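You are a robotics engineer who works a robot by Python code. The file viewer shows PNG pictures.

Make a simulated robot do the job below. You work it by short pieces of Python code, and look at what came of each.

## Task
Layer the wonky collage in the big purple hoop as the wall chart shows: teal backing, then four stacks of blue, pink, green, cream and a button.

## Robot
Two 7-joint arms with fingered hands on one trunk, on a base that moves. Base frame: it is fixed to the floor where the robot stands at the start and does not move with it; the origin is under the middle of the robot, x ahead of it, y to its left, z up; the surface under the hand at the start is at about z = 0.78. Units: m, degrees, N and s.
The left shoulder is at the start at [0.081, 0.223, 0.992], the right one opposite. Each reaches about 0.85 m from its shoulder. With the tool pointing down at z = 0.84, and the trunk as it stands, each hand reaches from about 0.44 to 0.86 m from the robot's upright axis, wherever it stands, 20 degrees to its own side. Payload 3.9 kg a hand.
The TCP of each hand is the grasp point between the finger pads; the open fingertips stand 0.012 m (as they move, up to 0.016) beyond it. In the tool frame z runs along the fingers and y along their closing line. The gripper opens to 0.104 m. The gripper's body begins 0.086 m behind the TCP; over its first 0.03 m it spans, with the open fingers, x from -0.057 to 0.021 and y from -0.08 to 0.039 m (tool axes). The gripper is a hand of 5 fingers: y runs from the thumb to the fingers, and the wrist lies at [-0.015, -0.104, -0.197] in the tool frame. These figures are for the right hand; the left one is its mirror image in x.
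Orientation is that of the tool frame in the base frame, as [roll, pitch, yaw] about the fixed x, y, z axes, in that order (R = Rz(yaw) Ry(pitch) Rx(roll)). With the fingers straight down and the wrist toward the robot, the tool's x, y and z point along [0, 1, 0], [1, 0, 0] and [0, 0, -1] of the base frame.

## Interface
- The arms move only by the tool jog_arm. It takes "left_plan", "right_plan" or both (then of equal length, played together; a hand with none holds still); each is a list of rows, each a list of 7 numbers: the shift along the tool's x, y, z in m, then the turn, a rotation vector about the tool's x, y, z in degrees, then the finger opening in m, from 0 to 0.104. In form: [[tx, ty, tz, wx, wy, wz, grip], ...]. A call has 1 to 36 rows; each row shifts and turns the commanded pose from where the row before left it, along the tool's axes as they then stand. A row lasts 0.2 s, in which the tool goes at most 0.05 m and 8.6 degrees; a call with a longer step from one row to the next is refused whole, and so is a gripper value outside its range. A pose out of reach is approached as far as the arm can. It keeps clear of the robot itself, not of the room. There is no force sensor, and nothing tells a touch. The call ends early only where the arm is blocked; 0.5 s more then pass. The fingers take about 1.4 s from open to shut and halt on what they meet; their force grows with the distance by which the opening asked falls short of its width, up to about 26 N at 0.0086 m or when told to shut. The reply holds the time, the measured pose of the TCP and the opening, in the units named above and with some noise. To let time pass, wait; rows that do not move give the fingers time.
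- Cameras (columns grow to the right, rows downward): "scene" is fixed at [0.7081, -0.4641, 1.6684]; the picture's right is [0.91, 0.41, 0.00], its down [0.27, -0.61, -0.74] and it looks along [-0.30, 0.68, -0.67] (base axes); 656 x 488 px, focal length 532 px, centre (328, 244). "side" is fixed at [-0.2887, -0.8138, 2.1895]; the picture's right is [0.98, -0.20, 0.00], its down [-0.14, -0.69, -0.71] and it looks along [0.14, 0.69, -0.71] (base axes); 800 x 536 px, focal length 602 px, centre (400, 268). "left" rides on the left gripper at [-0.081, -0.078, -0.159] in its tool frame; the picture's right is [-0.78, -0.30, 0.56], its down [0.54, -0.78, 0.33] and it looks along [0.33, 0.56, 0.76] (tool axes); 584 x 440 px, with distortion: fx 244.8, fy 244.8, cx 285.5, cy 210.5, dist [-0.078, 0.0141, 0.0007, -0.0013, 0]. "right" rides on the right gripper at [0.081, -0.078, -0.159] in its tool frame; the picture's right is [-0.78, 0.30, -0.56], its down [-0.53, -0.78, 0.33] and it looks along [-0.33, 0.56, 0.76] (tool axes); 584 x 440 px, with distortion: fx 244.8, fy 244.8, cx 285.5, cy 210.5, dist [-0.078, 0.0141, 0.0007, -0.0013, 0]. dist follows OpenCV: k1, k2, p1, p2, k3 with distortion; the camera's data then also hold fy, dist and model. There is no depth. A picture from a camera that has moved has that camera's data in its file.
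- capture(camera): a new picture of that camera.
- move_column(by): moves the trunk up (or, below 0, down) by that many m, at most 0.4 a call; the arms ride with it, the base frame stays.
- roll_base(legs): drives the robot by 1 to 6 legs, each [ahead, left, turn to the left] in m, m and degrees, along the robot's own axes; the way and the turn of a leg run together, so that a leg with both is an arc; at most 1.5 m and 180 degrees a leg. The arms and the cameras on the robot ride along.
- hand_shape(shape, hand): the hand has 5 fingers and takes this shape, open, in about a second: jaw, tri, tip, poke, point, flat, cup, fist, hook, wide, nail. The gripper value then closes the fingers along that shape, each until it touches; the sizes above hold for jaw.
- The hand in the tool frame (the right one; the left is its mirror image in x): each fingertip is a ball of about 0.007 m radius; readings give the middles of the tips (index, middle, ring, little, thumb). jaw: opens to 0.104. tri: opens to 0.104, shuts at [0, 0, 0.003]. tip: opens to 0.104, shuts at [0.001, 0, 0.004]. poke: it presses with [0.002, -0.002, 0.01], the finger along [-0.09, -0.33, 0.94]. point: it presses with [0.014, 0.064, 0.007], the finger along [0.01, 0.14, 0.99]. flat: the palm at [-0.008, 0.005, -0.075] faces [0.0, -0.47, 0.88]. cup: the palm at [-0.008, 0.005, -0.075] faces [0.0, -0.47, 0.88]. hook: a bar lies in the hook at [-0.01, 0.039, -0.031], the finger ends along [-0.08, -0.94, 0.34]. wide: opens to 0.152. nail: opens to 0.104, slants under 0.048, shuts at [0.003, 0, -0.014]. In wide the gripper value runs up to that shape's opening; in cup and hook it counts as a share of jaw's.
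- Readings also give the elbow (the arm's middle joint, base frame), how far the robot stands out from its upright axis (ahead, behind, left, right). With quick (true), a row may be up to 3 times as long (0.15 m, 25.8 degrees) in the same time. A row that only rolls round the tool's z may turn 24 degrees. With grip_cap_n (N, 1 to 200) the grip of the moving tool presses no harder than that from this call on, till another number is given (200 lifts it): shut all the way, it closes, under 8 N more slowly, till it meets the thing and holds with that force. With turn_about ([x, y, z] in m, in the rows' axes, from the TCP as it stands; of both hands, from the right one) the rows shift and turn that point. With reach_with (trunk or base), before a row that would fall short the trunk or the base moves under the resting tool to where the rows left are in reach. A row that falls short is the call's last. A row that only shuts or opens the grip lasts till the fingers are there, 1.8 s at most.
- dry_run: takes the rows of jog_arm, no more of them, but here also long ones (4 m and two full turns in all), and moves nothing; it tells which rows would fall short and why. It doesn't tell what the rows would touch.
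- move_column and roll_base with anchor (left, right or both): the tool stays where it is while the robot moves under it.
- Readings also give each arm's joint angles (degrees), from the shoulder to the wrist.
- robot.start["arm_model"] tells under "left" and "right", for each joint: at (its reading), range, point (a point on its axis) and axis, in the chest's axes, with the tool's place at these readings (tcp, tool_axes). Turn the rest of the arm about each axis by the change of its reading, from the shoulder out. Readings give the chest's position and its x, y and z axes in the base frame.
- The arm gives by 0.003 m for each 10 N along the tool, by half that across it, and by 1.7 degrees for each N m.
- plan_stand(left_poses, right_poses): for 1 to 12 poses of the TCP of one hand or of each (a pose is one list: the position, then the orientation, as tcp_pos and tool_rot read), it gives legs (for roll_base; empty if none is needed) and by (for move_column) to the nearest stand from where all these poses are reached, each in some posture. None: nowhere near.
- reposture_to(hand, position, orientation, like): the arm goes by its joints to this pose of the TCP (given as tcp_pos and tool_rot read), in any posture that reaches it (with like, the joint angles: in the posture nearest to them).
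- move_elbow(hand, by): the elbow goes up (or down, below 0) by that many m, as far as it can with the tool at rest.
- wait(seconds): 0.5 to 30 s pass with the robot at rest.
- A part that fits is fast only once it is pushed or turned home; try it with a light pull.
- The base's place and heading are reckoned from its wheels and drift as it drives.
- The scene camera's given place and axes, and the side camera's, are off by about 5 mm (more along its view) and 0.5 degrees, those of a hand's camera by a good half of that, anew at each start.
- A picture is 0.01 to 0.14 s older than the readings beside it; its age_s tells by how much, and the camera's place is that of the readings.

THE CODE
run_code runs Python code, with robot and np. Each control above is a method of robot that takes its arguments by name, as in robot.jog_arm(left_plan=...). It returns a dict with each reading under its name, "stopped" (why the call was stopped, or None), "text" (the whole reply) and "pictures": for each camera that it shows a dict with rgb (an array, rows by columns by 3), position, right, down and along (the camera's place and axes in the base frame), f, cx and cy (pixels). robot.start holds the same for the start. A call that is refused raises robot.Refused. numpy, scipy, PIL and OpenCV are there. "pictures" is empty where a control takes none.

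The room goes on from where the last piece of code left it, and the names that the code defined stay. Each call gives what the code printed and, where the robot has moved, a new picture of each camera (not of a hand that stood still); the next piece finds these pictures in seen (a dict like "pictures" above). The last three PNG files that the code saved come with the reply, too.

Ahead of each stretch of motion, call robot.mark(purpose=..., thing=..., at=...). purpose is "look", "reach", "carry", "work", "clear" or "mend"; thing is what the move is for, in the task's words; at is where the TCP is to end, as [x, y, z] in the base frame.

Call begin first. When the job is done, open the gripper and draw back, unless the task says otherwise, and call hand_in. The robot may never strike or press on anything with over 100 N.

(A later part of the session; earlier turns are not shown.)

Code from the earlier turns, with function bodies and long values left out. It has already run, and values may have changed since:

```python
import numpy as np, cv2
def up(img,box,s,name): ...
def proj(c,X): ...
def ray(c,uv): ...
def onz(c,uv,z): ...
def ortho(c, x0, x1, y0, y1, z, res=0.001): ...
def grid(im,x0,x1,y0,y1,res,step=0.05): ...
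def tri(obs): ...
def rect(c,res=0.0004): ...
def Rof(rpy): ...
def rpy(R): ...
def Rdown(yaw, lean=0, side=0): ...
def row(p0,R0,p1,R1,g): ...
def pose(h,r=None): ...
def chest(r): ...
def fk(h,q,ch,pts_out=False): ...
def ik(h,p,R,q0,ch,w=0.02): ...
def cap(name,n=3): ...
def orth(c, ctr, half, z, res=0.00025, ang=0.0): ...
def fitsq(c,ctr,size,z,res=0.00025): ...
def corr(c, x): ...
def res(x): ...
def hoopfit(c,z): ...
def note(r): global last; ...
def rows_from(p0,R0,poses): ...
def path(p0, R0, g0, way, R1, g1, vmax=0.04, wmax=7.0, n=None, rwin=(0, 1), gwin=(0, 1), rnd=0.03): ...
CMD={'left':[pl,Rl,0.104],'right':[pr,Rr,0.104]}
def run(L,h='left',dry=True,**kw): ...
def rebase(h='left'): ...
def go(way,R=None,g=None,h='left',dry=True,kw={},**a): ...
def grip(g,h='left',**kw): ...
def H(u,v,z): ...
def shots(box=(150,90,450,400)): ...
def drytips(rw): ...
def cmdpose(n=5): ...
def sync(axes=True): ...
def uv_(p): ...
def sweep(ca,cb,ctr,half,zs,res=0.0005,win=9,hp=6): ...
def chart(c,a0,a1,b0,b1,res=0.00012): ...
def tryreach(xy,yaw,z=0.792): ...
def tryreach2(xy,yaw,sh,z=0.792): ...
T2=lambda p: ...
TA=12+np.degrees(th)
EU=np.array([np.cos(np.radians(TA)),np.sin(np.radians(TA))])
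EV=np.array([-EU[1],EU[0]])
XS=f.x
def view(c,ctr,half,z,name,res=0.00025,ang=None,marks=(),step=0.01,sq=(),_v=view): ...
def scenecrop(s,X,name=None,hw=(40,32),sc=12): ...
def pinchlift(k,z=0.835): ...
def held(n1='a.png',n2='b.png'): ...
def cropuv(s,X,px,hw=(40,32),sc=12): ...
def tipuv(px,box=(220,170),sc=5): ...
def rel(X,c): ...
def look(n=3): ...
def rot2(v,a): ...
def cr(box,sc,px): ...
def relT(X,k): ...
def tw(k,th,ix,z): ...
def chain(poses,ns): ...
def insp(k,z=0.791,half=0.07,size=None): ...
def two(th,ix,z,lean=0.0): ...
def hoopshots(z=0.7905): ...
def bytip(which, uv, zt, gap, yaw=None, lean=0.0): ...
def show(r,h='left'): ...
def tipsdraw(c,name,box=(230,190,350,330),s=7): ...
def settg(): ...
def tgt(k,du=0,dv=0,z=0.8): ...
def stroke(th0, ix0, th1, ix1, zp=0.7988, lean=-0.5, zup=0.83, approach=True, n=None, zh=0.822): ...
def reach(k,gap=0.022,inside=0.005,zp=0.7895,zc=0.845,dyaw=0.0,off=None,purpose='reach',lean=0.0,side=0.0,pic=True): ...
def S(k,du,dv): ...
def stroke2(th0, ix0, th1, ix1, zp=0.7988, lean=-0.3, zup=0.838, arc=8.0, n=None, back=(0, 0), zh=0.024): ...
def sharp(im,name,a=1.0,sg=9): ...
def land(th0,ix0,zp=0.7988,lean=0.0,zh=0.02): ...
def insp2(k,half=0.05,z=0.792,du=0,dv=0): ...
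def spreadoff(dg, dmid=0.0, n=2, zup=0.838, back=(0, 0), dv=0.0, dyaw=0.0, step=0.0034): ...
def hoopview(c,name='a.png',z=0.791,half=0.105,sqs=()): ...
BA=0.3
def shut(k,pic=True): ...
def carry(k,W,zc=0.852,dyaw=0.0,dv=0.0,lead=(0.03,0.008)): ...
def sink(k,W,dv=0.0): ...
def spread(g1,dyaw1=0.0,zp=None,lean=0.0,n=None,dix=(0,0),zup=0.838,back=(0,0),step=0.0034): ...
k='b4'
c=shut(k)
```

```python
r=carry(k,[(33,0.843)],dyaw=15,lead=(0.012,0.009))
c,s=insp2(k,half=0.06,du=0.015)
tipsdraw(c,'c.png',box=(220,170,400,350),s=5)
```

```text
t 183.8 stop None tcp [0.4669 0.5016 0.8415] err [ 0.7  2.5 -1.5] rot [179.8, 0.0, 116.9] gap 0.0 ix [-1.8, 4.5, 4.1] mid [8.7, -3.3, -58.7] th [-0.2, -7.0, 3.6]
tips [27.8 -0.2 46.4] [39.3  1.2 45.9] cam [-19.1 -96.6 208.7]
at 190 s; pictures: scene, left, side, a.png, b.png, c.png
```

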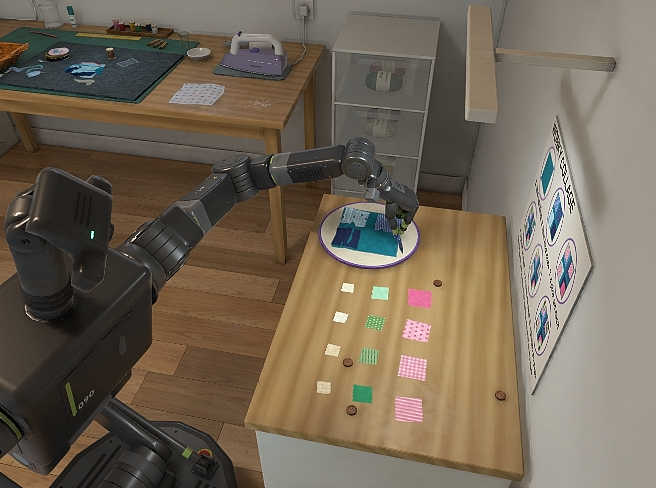

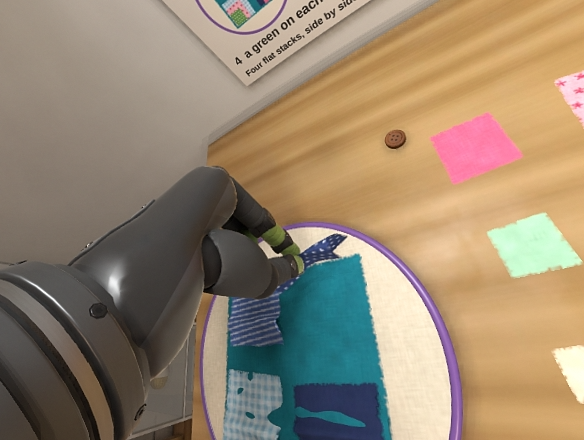

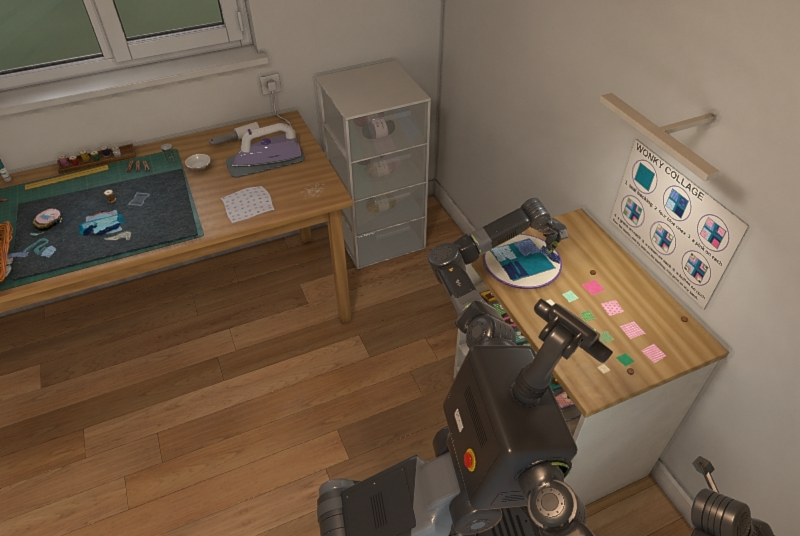

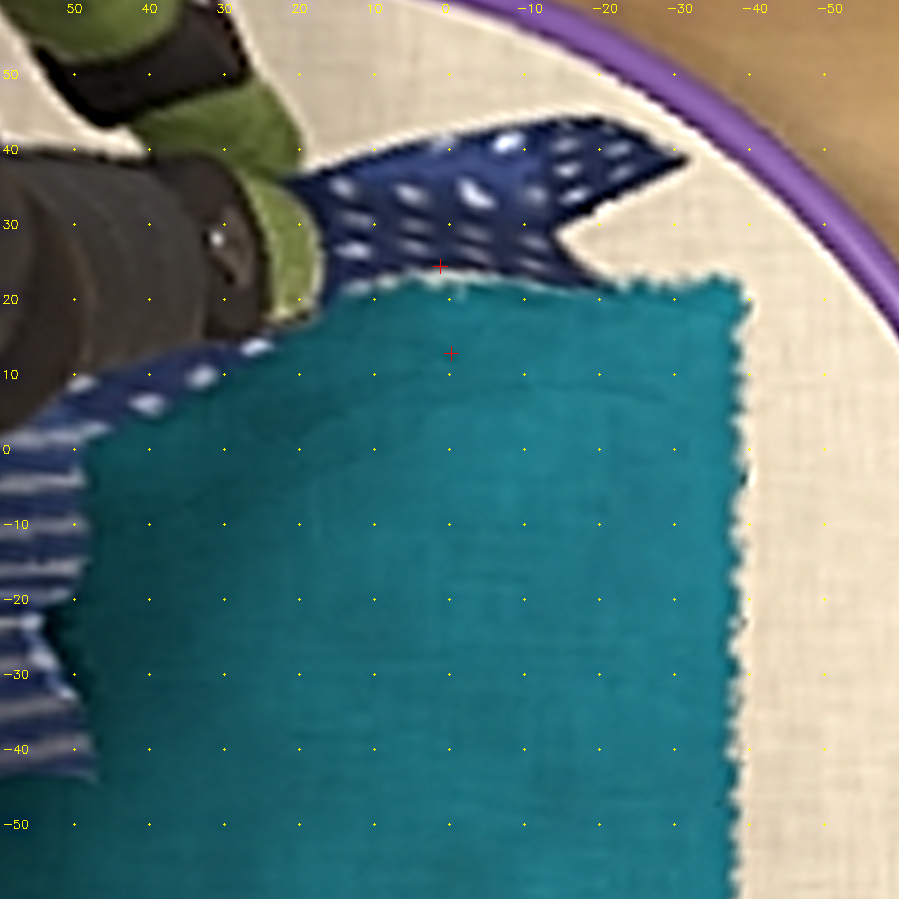

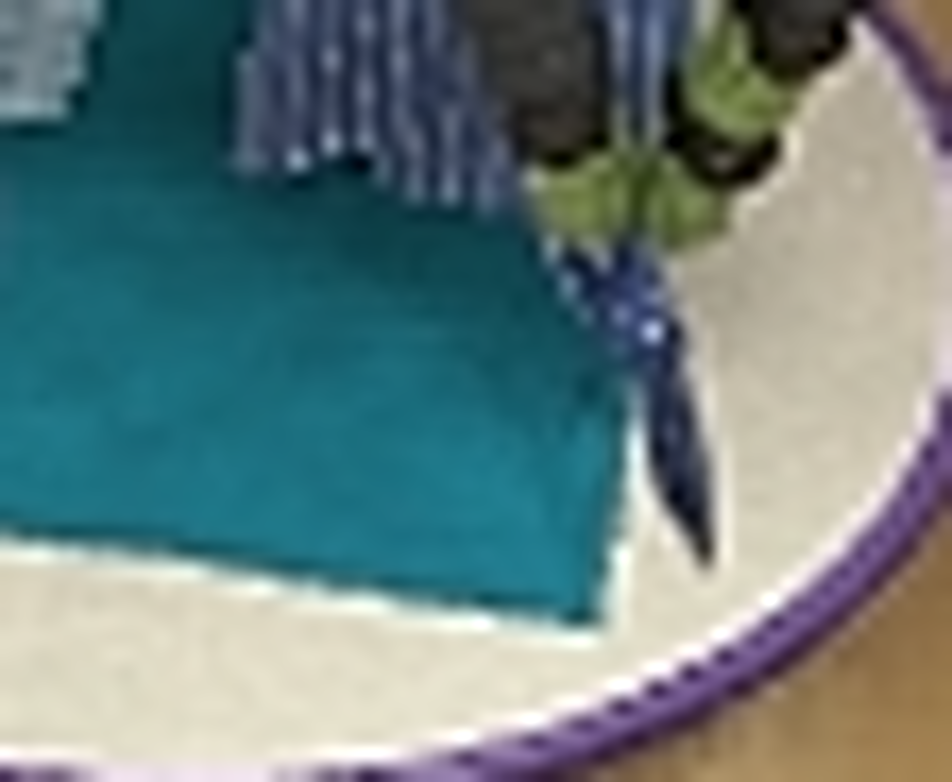

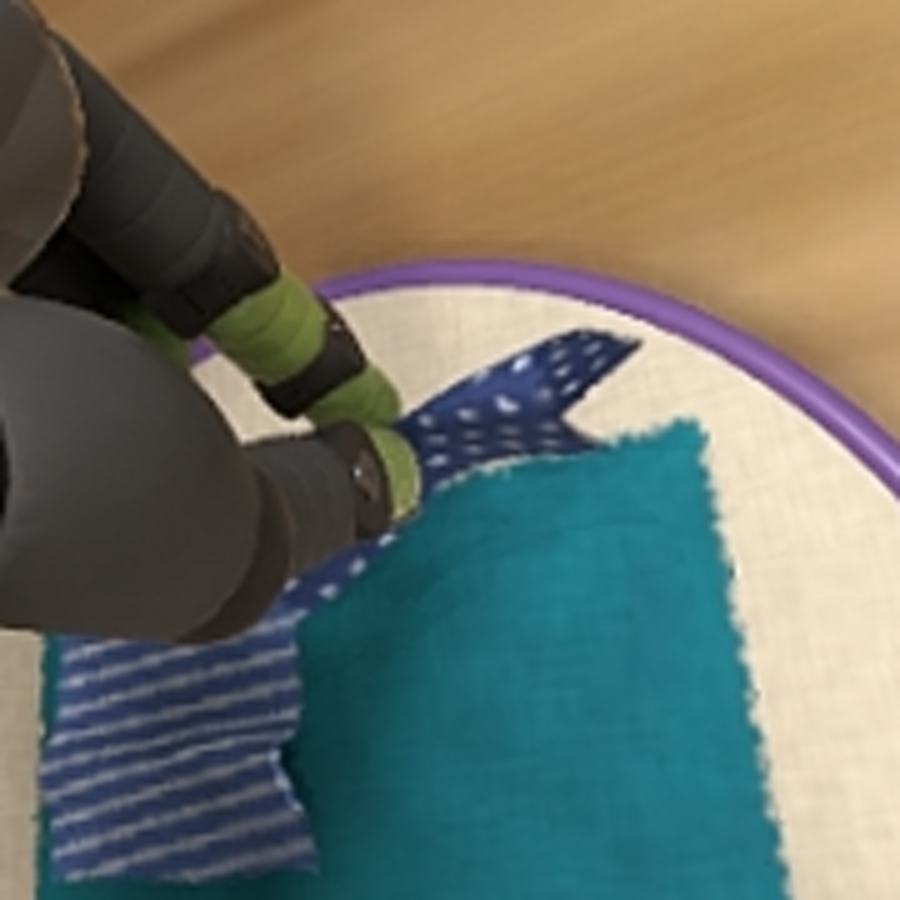

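```python
sc_=corr(s,XS); X0=tgt(k,0.015,0,0.797)
for nm,a,b in [('far right',(640,343),(708,572)),('crest right',(553,375),(660,335)),('near right',(607,447),(620,368))]:
    X,e=tri([(c,tipuv(a)),(sc_,cropuv(s,X0,b,hw=(28,23),sc=17))]); print(nm,relT(X,k),e)
sd=cap('side',6); uv=proj(sd,c['tcp']-[0,0,0.015]).round().astype(int); up(sd['rgb'],(uv[0]-22,uv[1]-16,uv[0]+18,uv[1]+20),22,'c.png')
```

```text
far right [ 51.6 -33.3   8. ] [array([-0.5, -0.6]), array([-0.2,  0.1])]
crest right [ 38.9 -30.5  46.7] [array([-2.5, -2.8]), array([-1. ,  0.5])]
near right [ 31.3 -33.3  40.5] [array([-4.6, -6.4]), array([-2.2,  0.9])]
at 194 s; pictures: c.png
```

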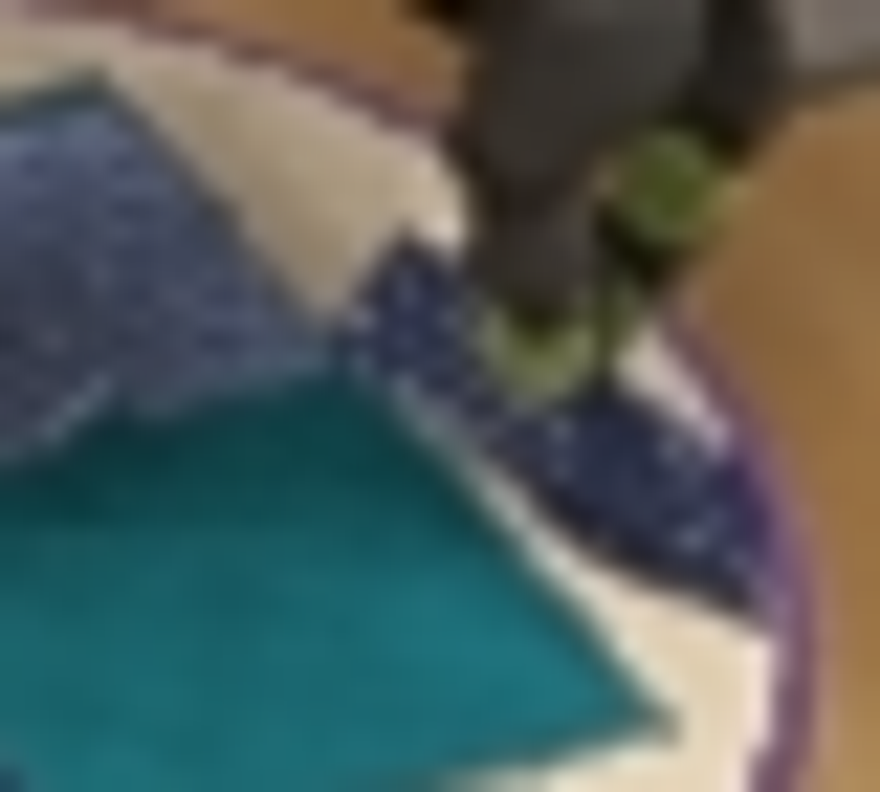

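```python
r=sink(k,[(28,0.8435,9),(22,0.841,3),(15,0.834,3),(4,0.825,3),(-5,0.817,3),(-10,0.811,3),(-10,0.8085,3),(-6,0.8063,3),(-2.5,0.8047,3),(-2,0.8025,3),(-2,0.7995,3)],dv=-0.5)
c,s=insp2(k)
```

```text
t 196.7 stop None tcp [0.4328 0.4897 0.8009] err [ 0.7 -1.6  1.4] rot [179.7, -0.2, 105.1] gap 0.0 ix [-1.8, 4.5, 4.1] mid [8.7, -3.3, -58.7] th [-0.2, -7.0, 3.6]
tips [-8.9 -2.1  7.4] [ 2.7 -3.   6.9] cam [-74.9 -87.1 169.3]
at 197 s; pictures: scene, left, side, a.png, b.png
```

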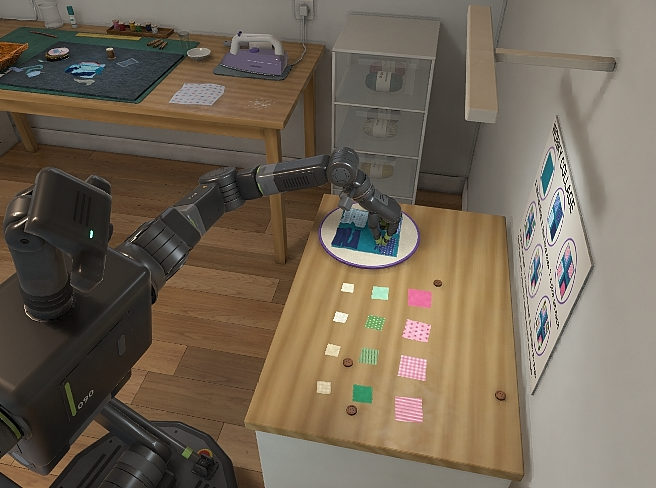

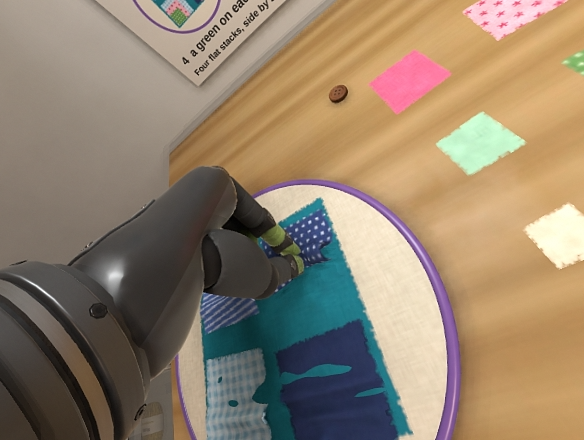

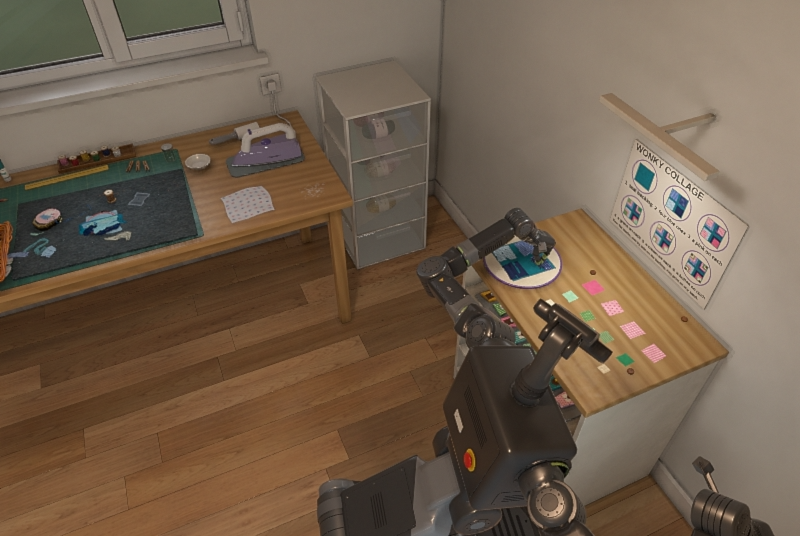

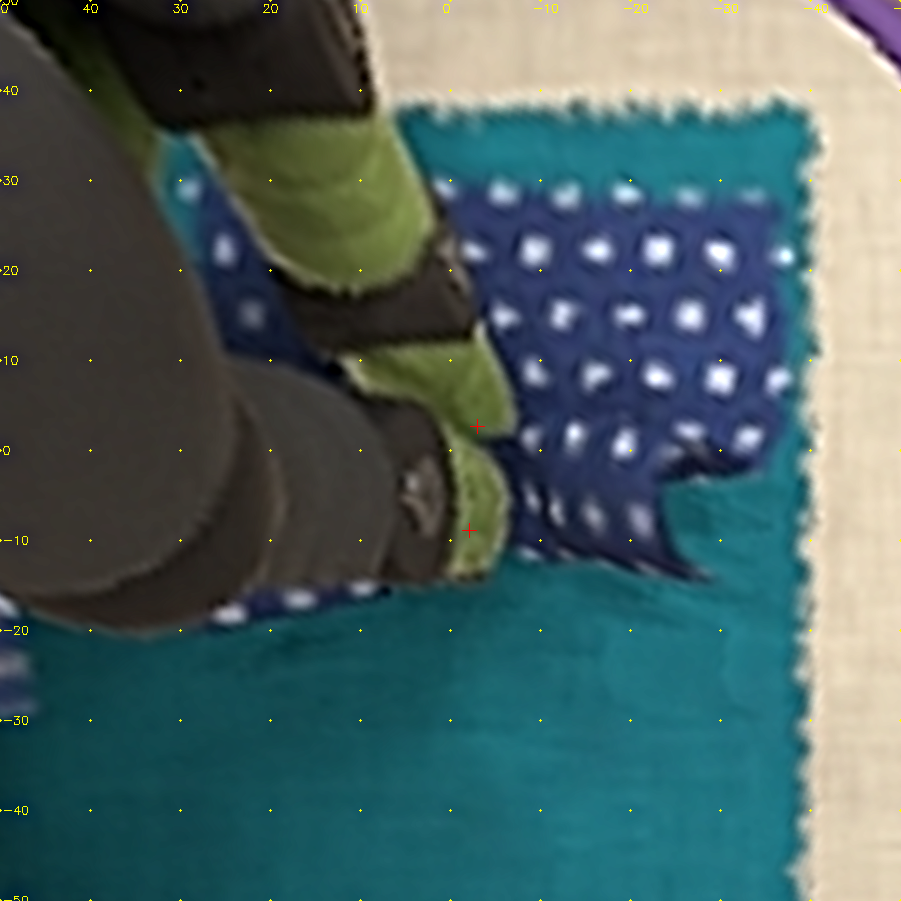

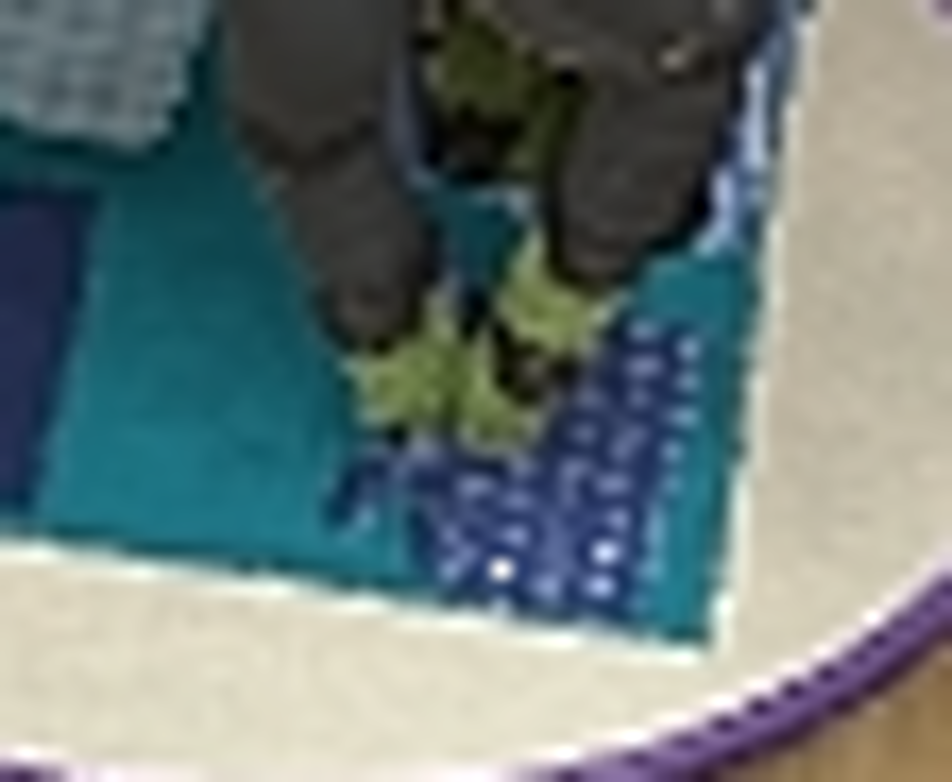

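```python
robot.mark(purpose='work',thing='blue patch, smooth it flat',at=[float(v) for v in tgt(k,-0.007,0.0,0.80)])
r=spread(0.024,2.0,dix=(7,0.5),zp=0.7985)
c,s=insp2(k); hoopview(c,'c.png')
```

```text
t 198.6 stop None tcp [0.4289 0.4904 0.8376] err [ 1.7 -0.  -0.4] rot [179.9, -0.1, 104.1] gap 0.0366 ix [-0.3, 25.4, 4.6] mid [8.7, -3.1, -46.9] th [0.5, -24.9, 3.0]
tips [-30.3  -1.7  43.8] [20.  -0.4 42.3] cam [-79.4 -85.2 205.6]
at 199 s; pictures: scene, left, side, a.png, b.png, c.png
```

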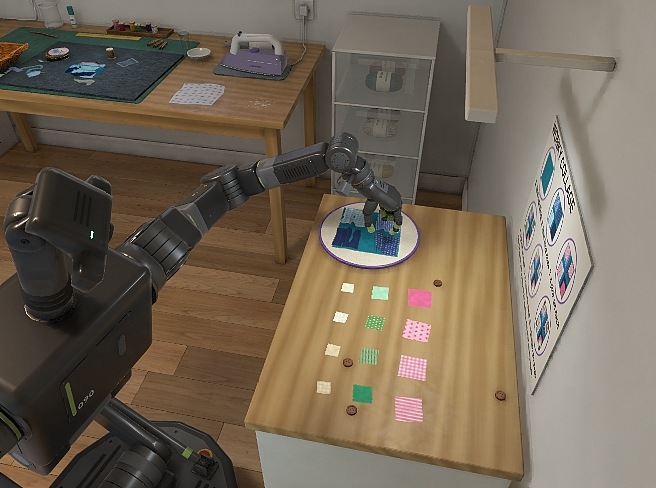

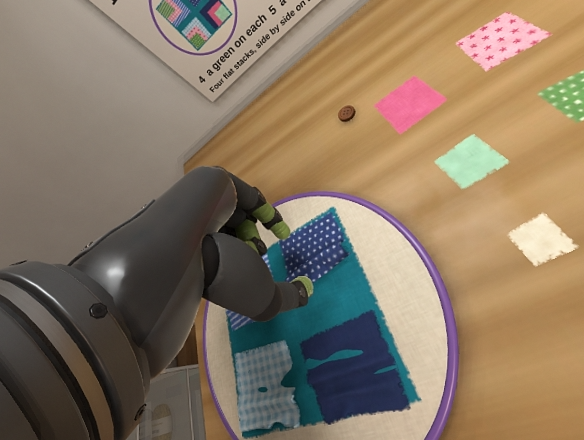

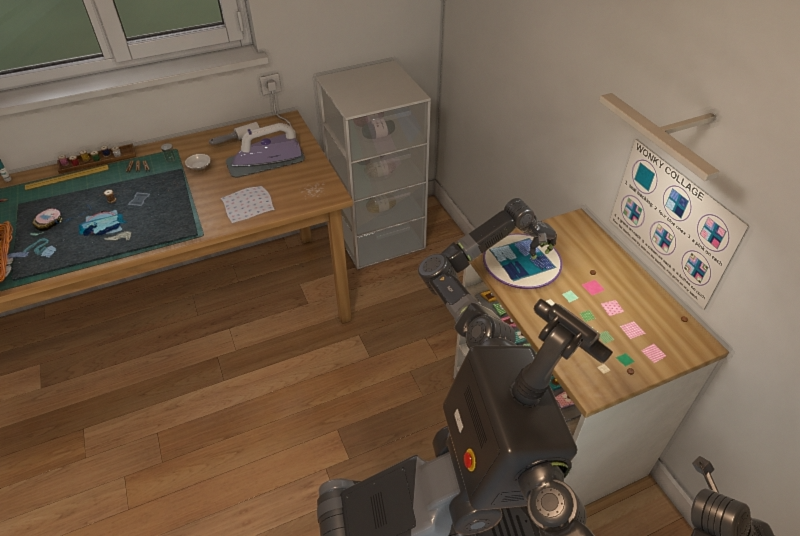

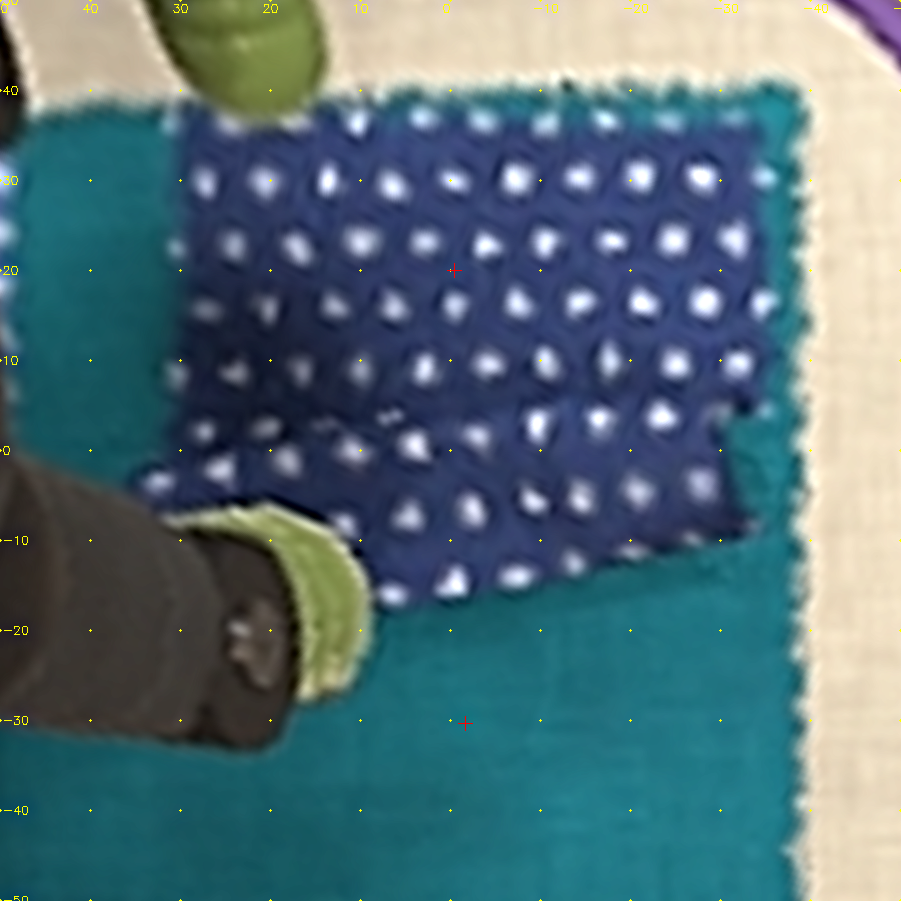

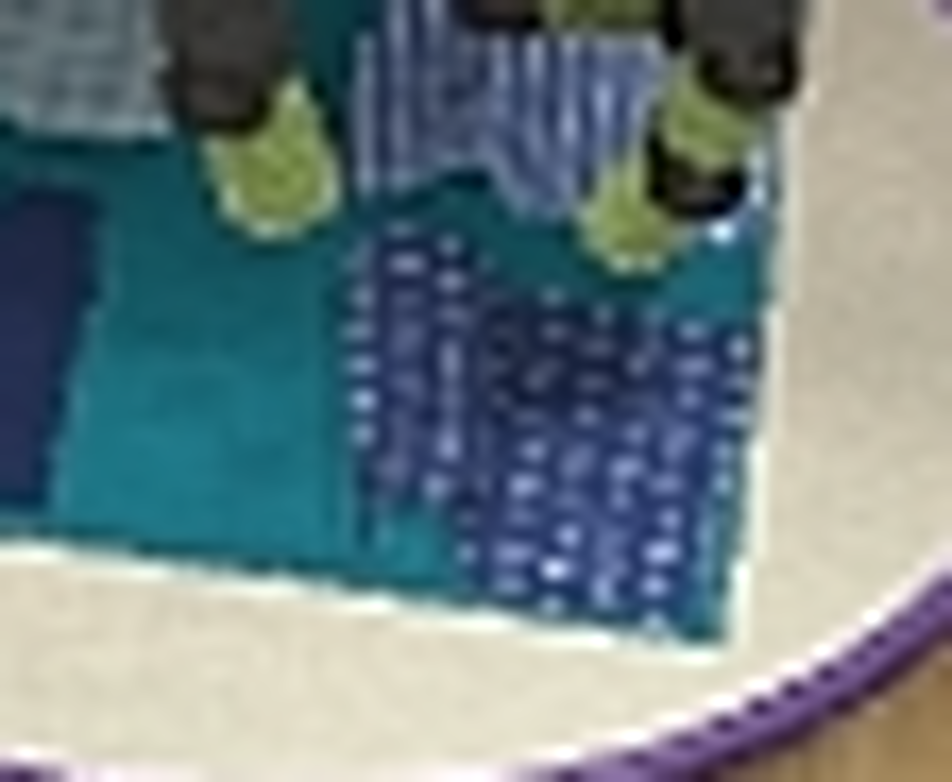

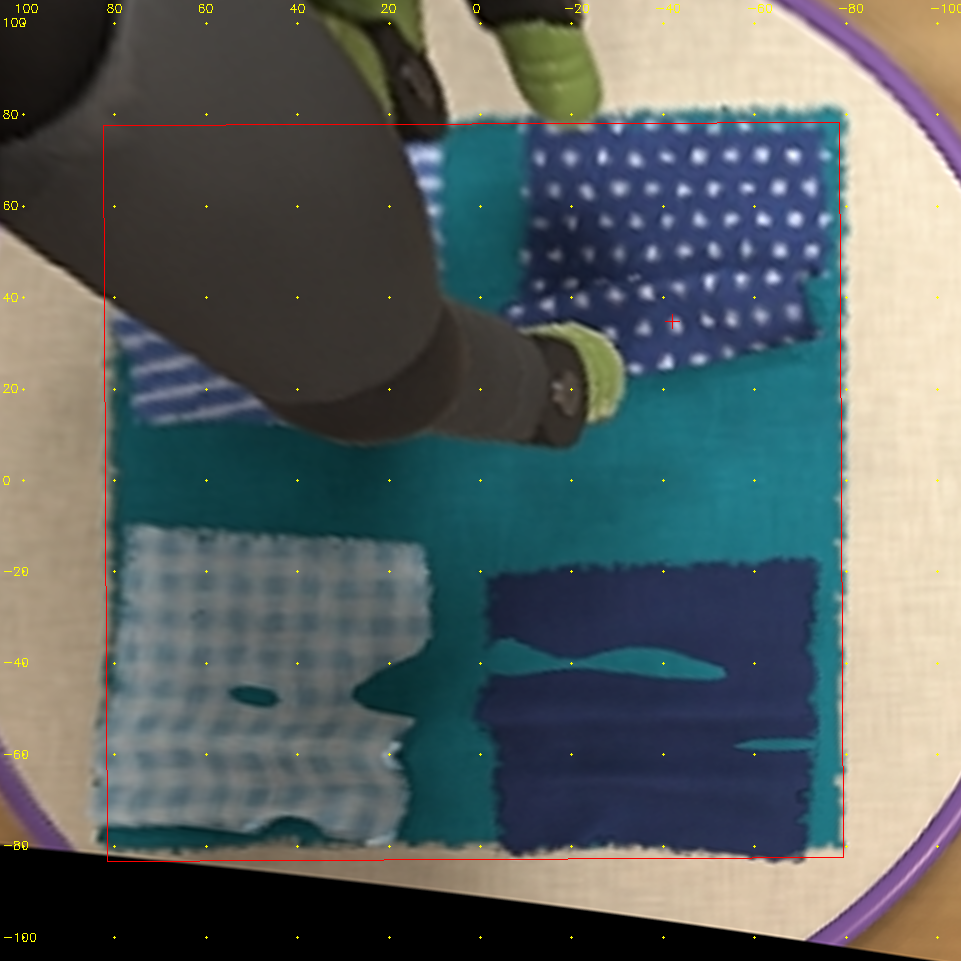

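```python
def uncurl(k,uth,uix,v,uend,zc=0.8012,zp=0.7985,push=19.0,vend=None,dix=0.0,zup=0.838,step=0.0034,pause=False):
    sep=uix-uth; L=[]
    def P(u,z): return two(S(k,u,v),S(k,u+sep,v),z)
    q,R0,g0=P(uth-push-3,zc+0.014)
    L=[(p,R,g0) for p,R,_ in path(*CMD['left'],[q],R0,g0,n=max(2,int(np.linalg.norm(q-CMD['left'][0])/0.02)+1))]
    L+=[P(uth-push,zc+0.0055),P(uth-push*0.58,zc+0.004),P(uth-push*0.16,zc+0.0035),P(uth,zc+0.002),P(uth,zp)]
    if not pause:
        n=max(2,int(round((uth-uend+dix)/6.5))); vend=v if vend is None else vend
        for i in range(1,n+1): t=i/n; L.append(two(S(k,uth+(uend-uth)*t,v+(vend-v)*t),S(k,uix+dix*t,v),zp))
        p1,R1,g1=L[-1]
        L+=[(p1+[0,0,0.007],R1,g1+step),(p1+[0,0,0.02],R1,g1+2*step),(np.r_[p1[:2],zup],R1,g1+3*step)]
    return run(L,grip_cap_n=200)
robot.mark(purpose='mend',thing='blue patch, smooth the fold out',at=[float(v) for v in tgt(k,-0.003,-0.001,0.80)])
r=uncurl(k,-4.5,22.5,-1.5,-29.5,pause=True)
c,s=insp2(k)
```

```text
t 200.6 stop None tcp [0.4437 0.4921 0.801 ] err [ 0.6 -0.6  2.5] rot [179.8, 0.0, 102.3] gap 0.0123 ix [-0.6, 10.3, 2.8] mid [9.2, -3.8, -47.6] th [-0.4, -12.5, 1.6]
tips [-3.3 -2.2  8.3] [19.5 -2.2  7.2] cam [-67.8 -83.1 168.6]
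at 201 s; pictures: scene, left, side, a.png, b.png
```

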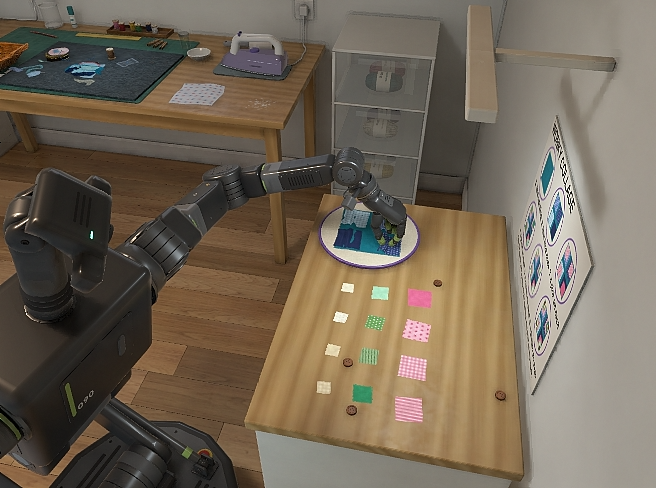

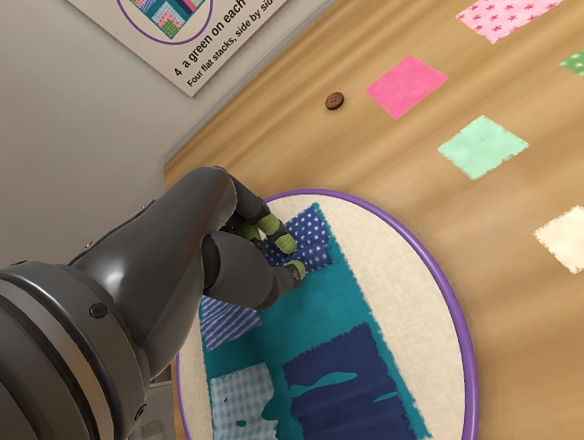

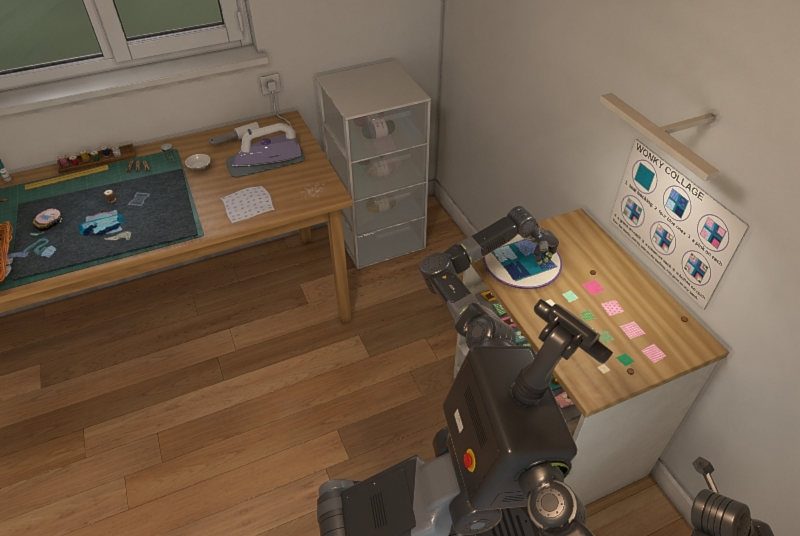

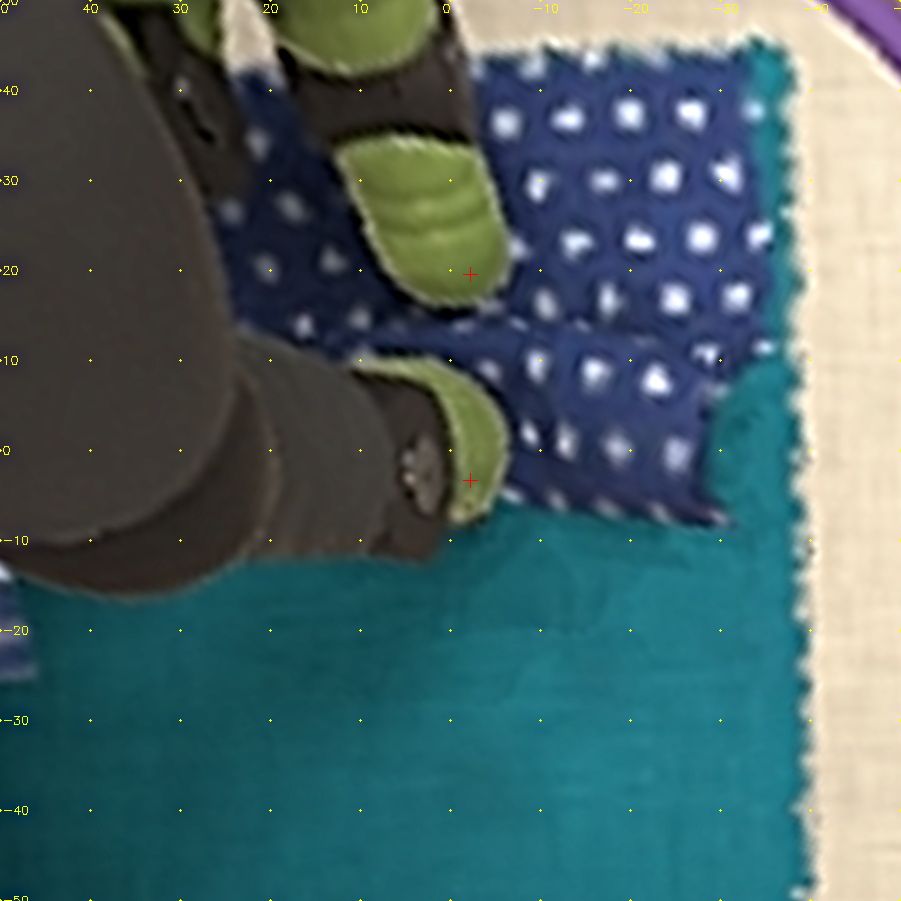

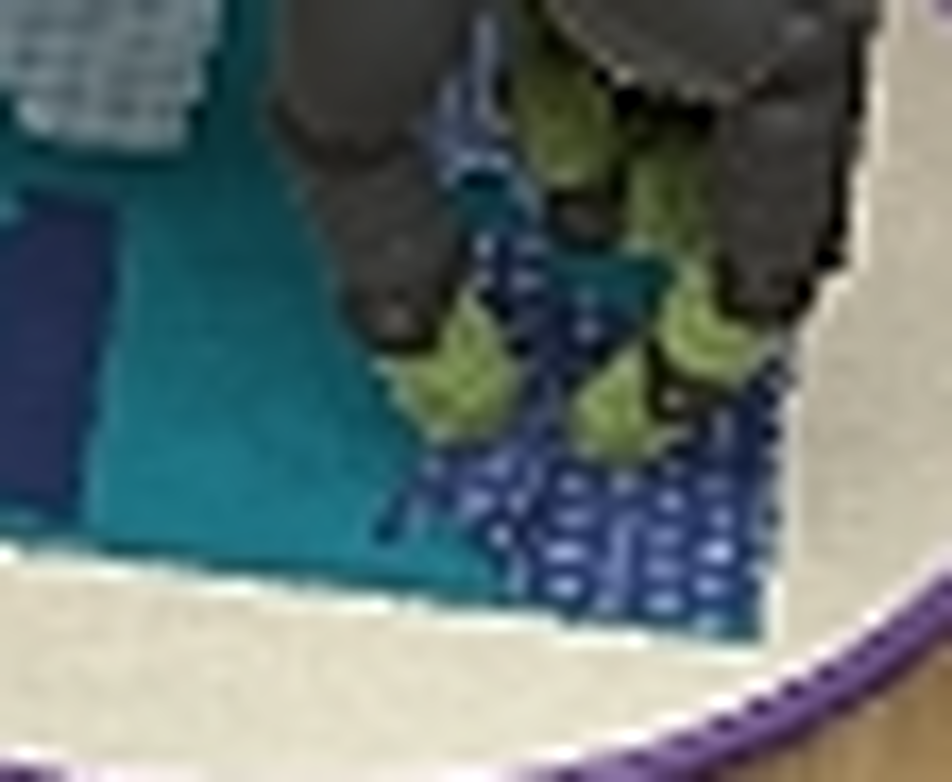

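```python
p,R,g=CMD['left']
p0,R0,g0=two(S(k,3,-1.5),S(k,35,-1.5),0.7985)
L=[(p+[0,0,0.008],R,g0),(p*0.6+p0*0.4+[0,0,0.017],R0,g0),(p0+[0,0,0.018],R0,g0),(p0+[0,0,0.011],R0,g0),(p0+[0,0,0.005],R0,g0),(p0,R0,g0)]
r=run(L,grip_cap_n=200)
c,s=insp2(k,du=0.005)
```

```text
t 202.3 stop None tcp [0.4528 0.4941 0.8028] err [-0.1 -0.6  4.3] rot [179.7, -0.1, 102.3] gap 0.018 ix [0.3, 15.6, 4.5] mid [8.5, -2.6, -46.7] th [0.6, -17.3, 2.7]
tips [ 1.8 -1.3  8.6] [34.7 -1.3  6.9] cam [-58.1 -83.4 169.7]
at 202 s; pictures: scene, left, side, a.png, b.png
```

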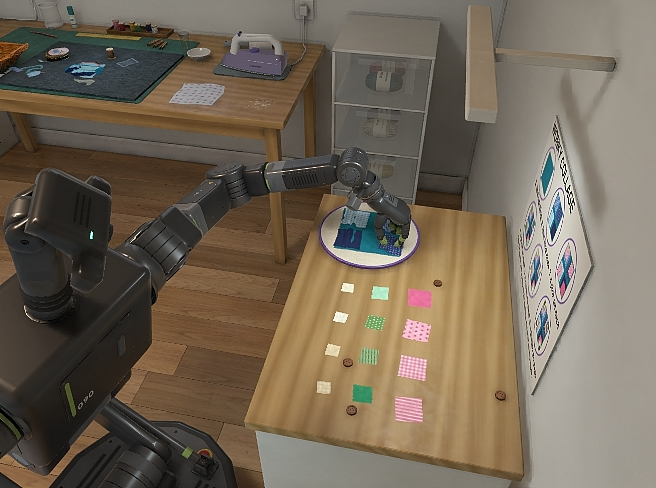

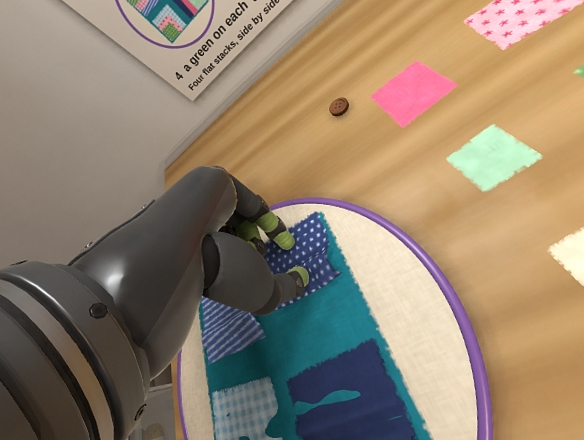

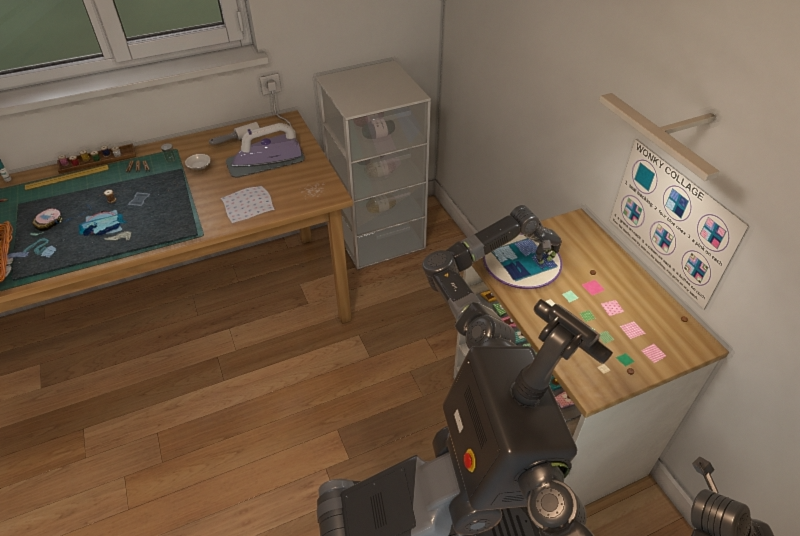

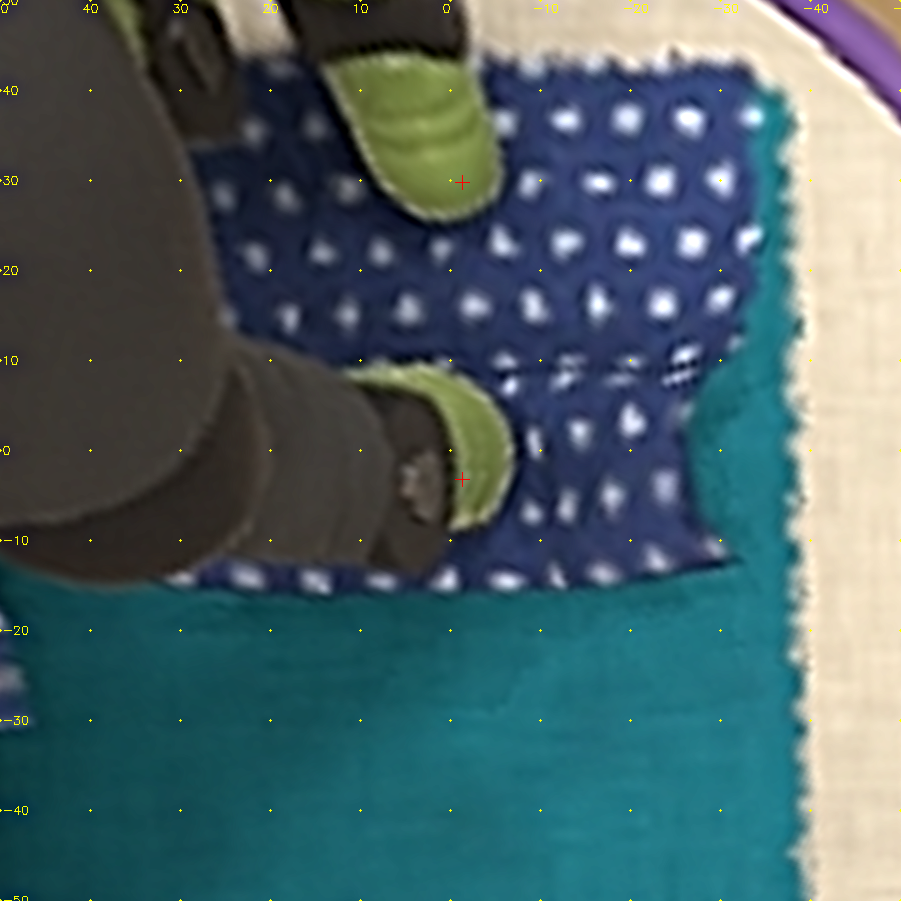

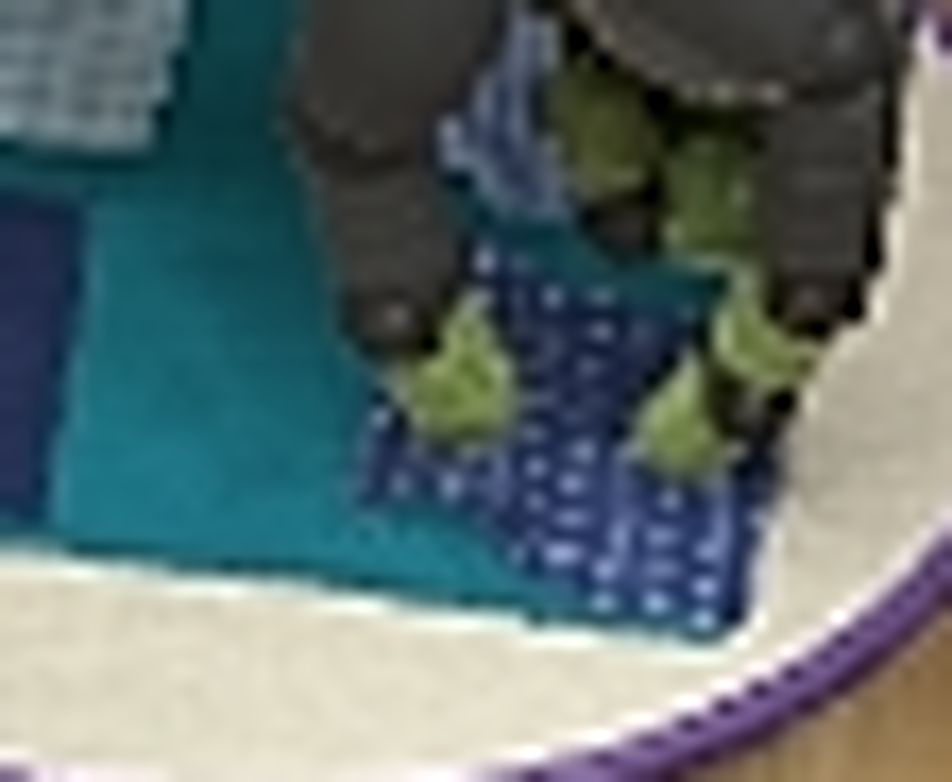

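```python
zp=0.799
W=[((-3.5,-1.5),(35,-1.5)),((-10,-1.5),(34.5,-1.5)),((-16.5,-1.5),(32.5,-1.5)),((-22.5,-1.5),(30,-1.5))]
L=[two(S(k,*a),S(k,*b),zp) for a,b in W]; p1,R1,g1=L[-1]; st=0.0034
L+=[(p1+[0,0,0.007],R1,g1+st),(p1+[0,0,0.02],R1,g1+2*st),(np.r_[p1[:2],0.838],R1,g1+3*st)]
r=run(L,grip_cap_n=200)
c,s=insp2(k); hoopview(c,'c.png')
```

```text
t 204.2 stop None tcp [0.4365 0.4912 0.8372] err [-1.4 -0.4 -0.8] rot [180.0, -0.1, 102.3] gap 0.0487 ix [0.5, 31.3, 3.7] mid [8.5, -2.6, -46.7] th [0.1, -31.9, 2.2]
tips [-28.9  -2.1  44.2] [34.3 -1.  42.7] cam [-73.4 -83.5 205.2]
at 204 s; pictures: scene, left, side, a.png, b.png, c.png
```

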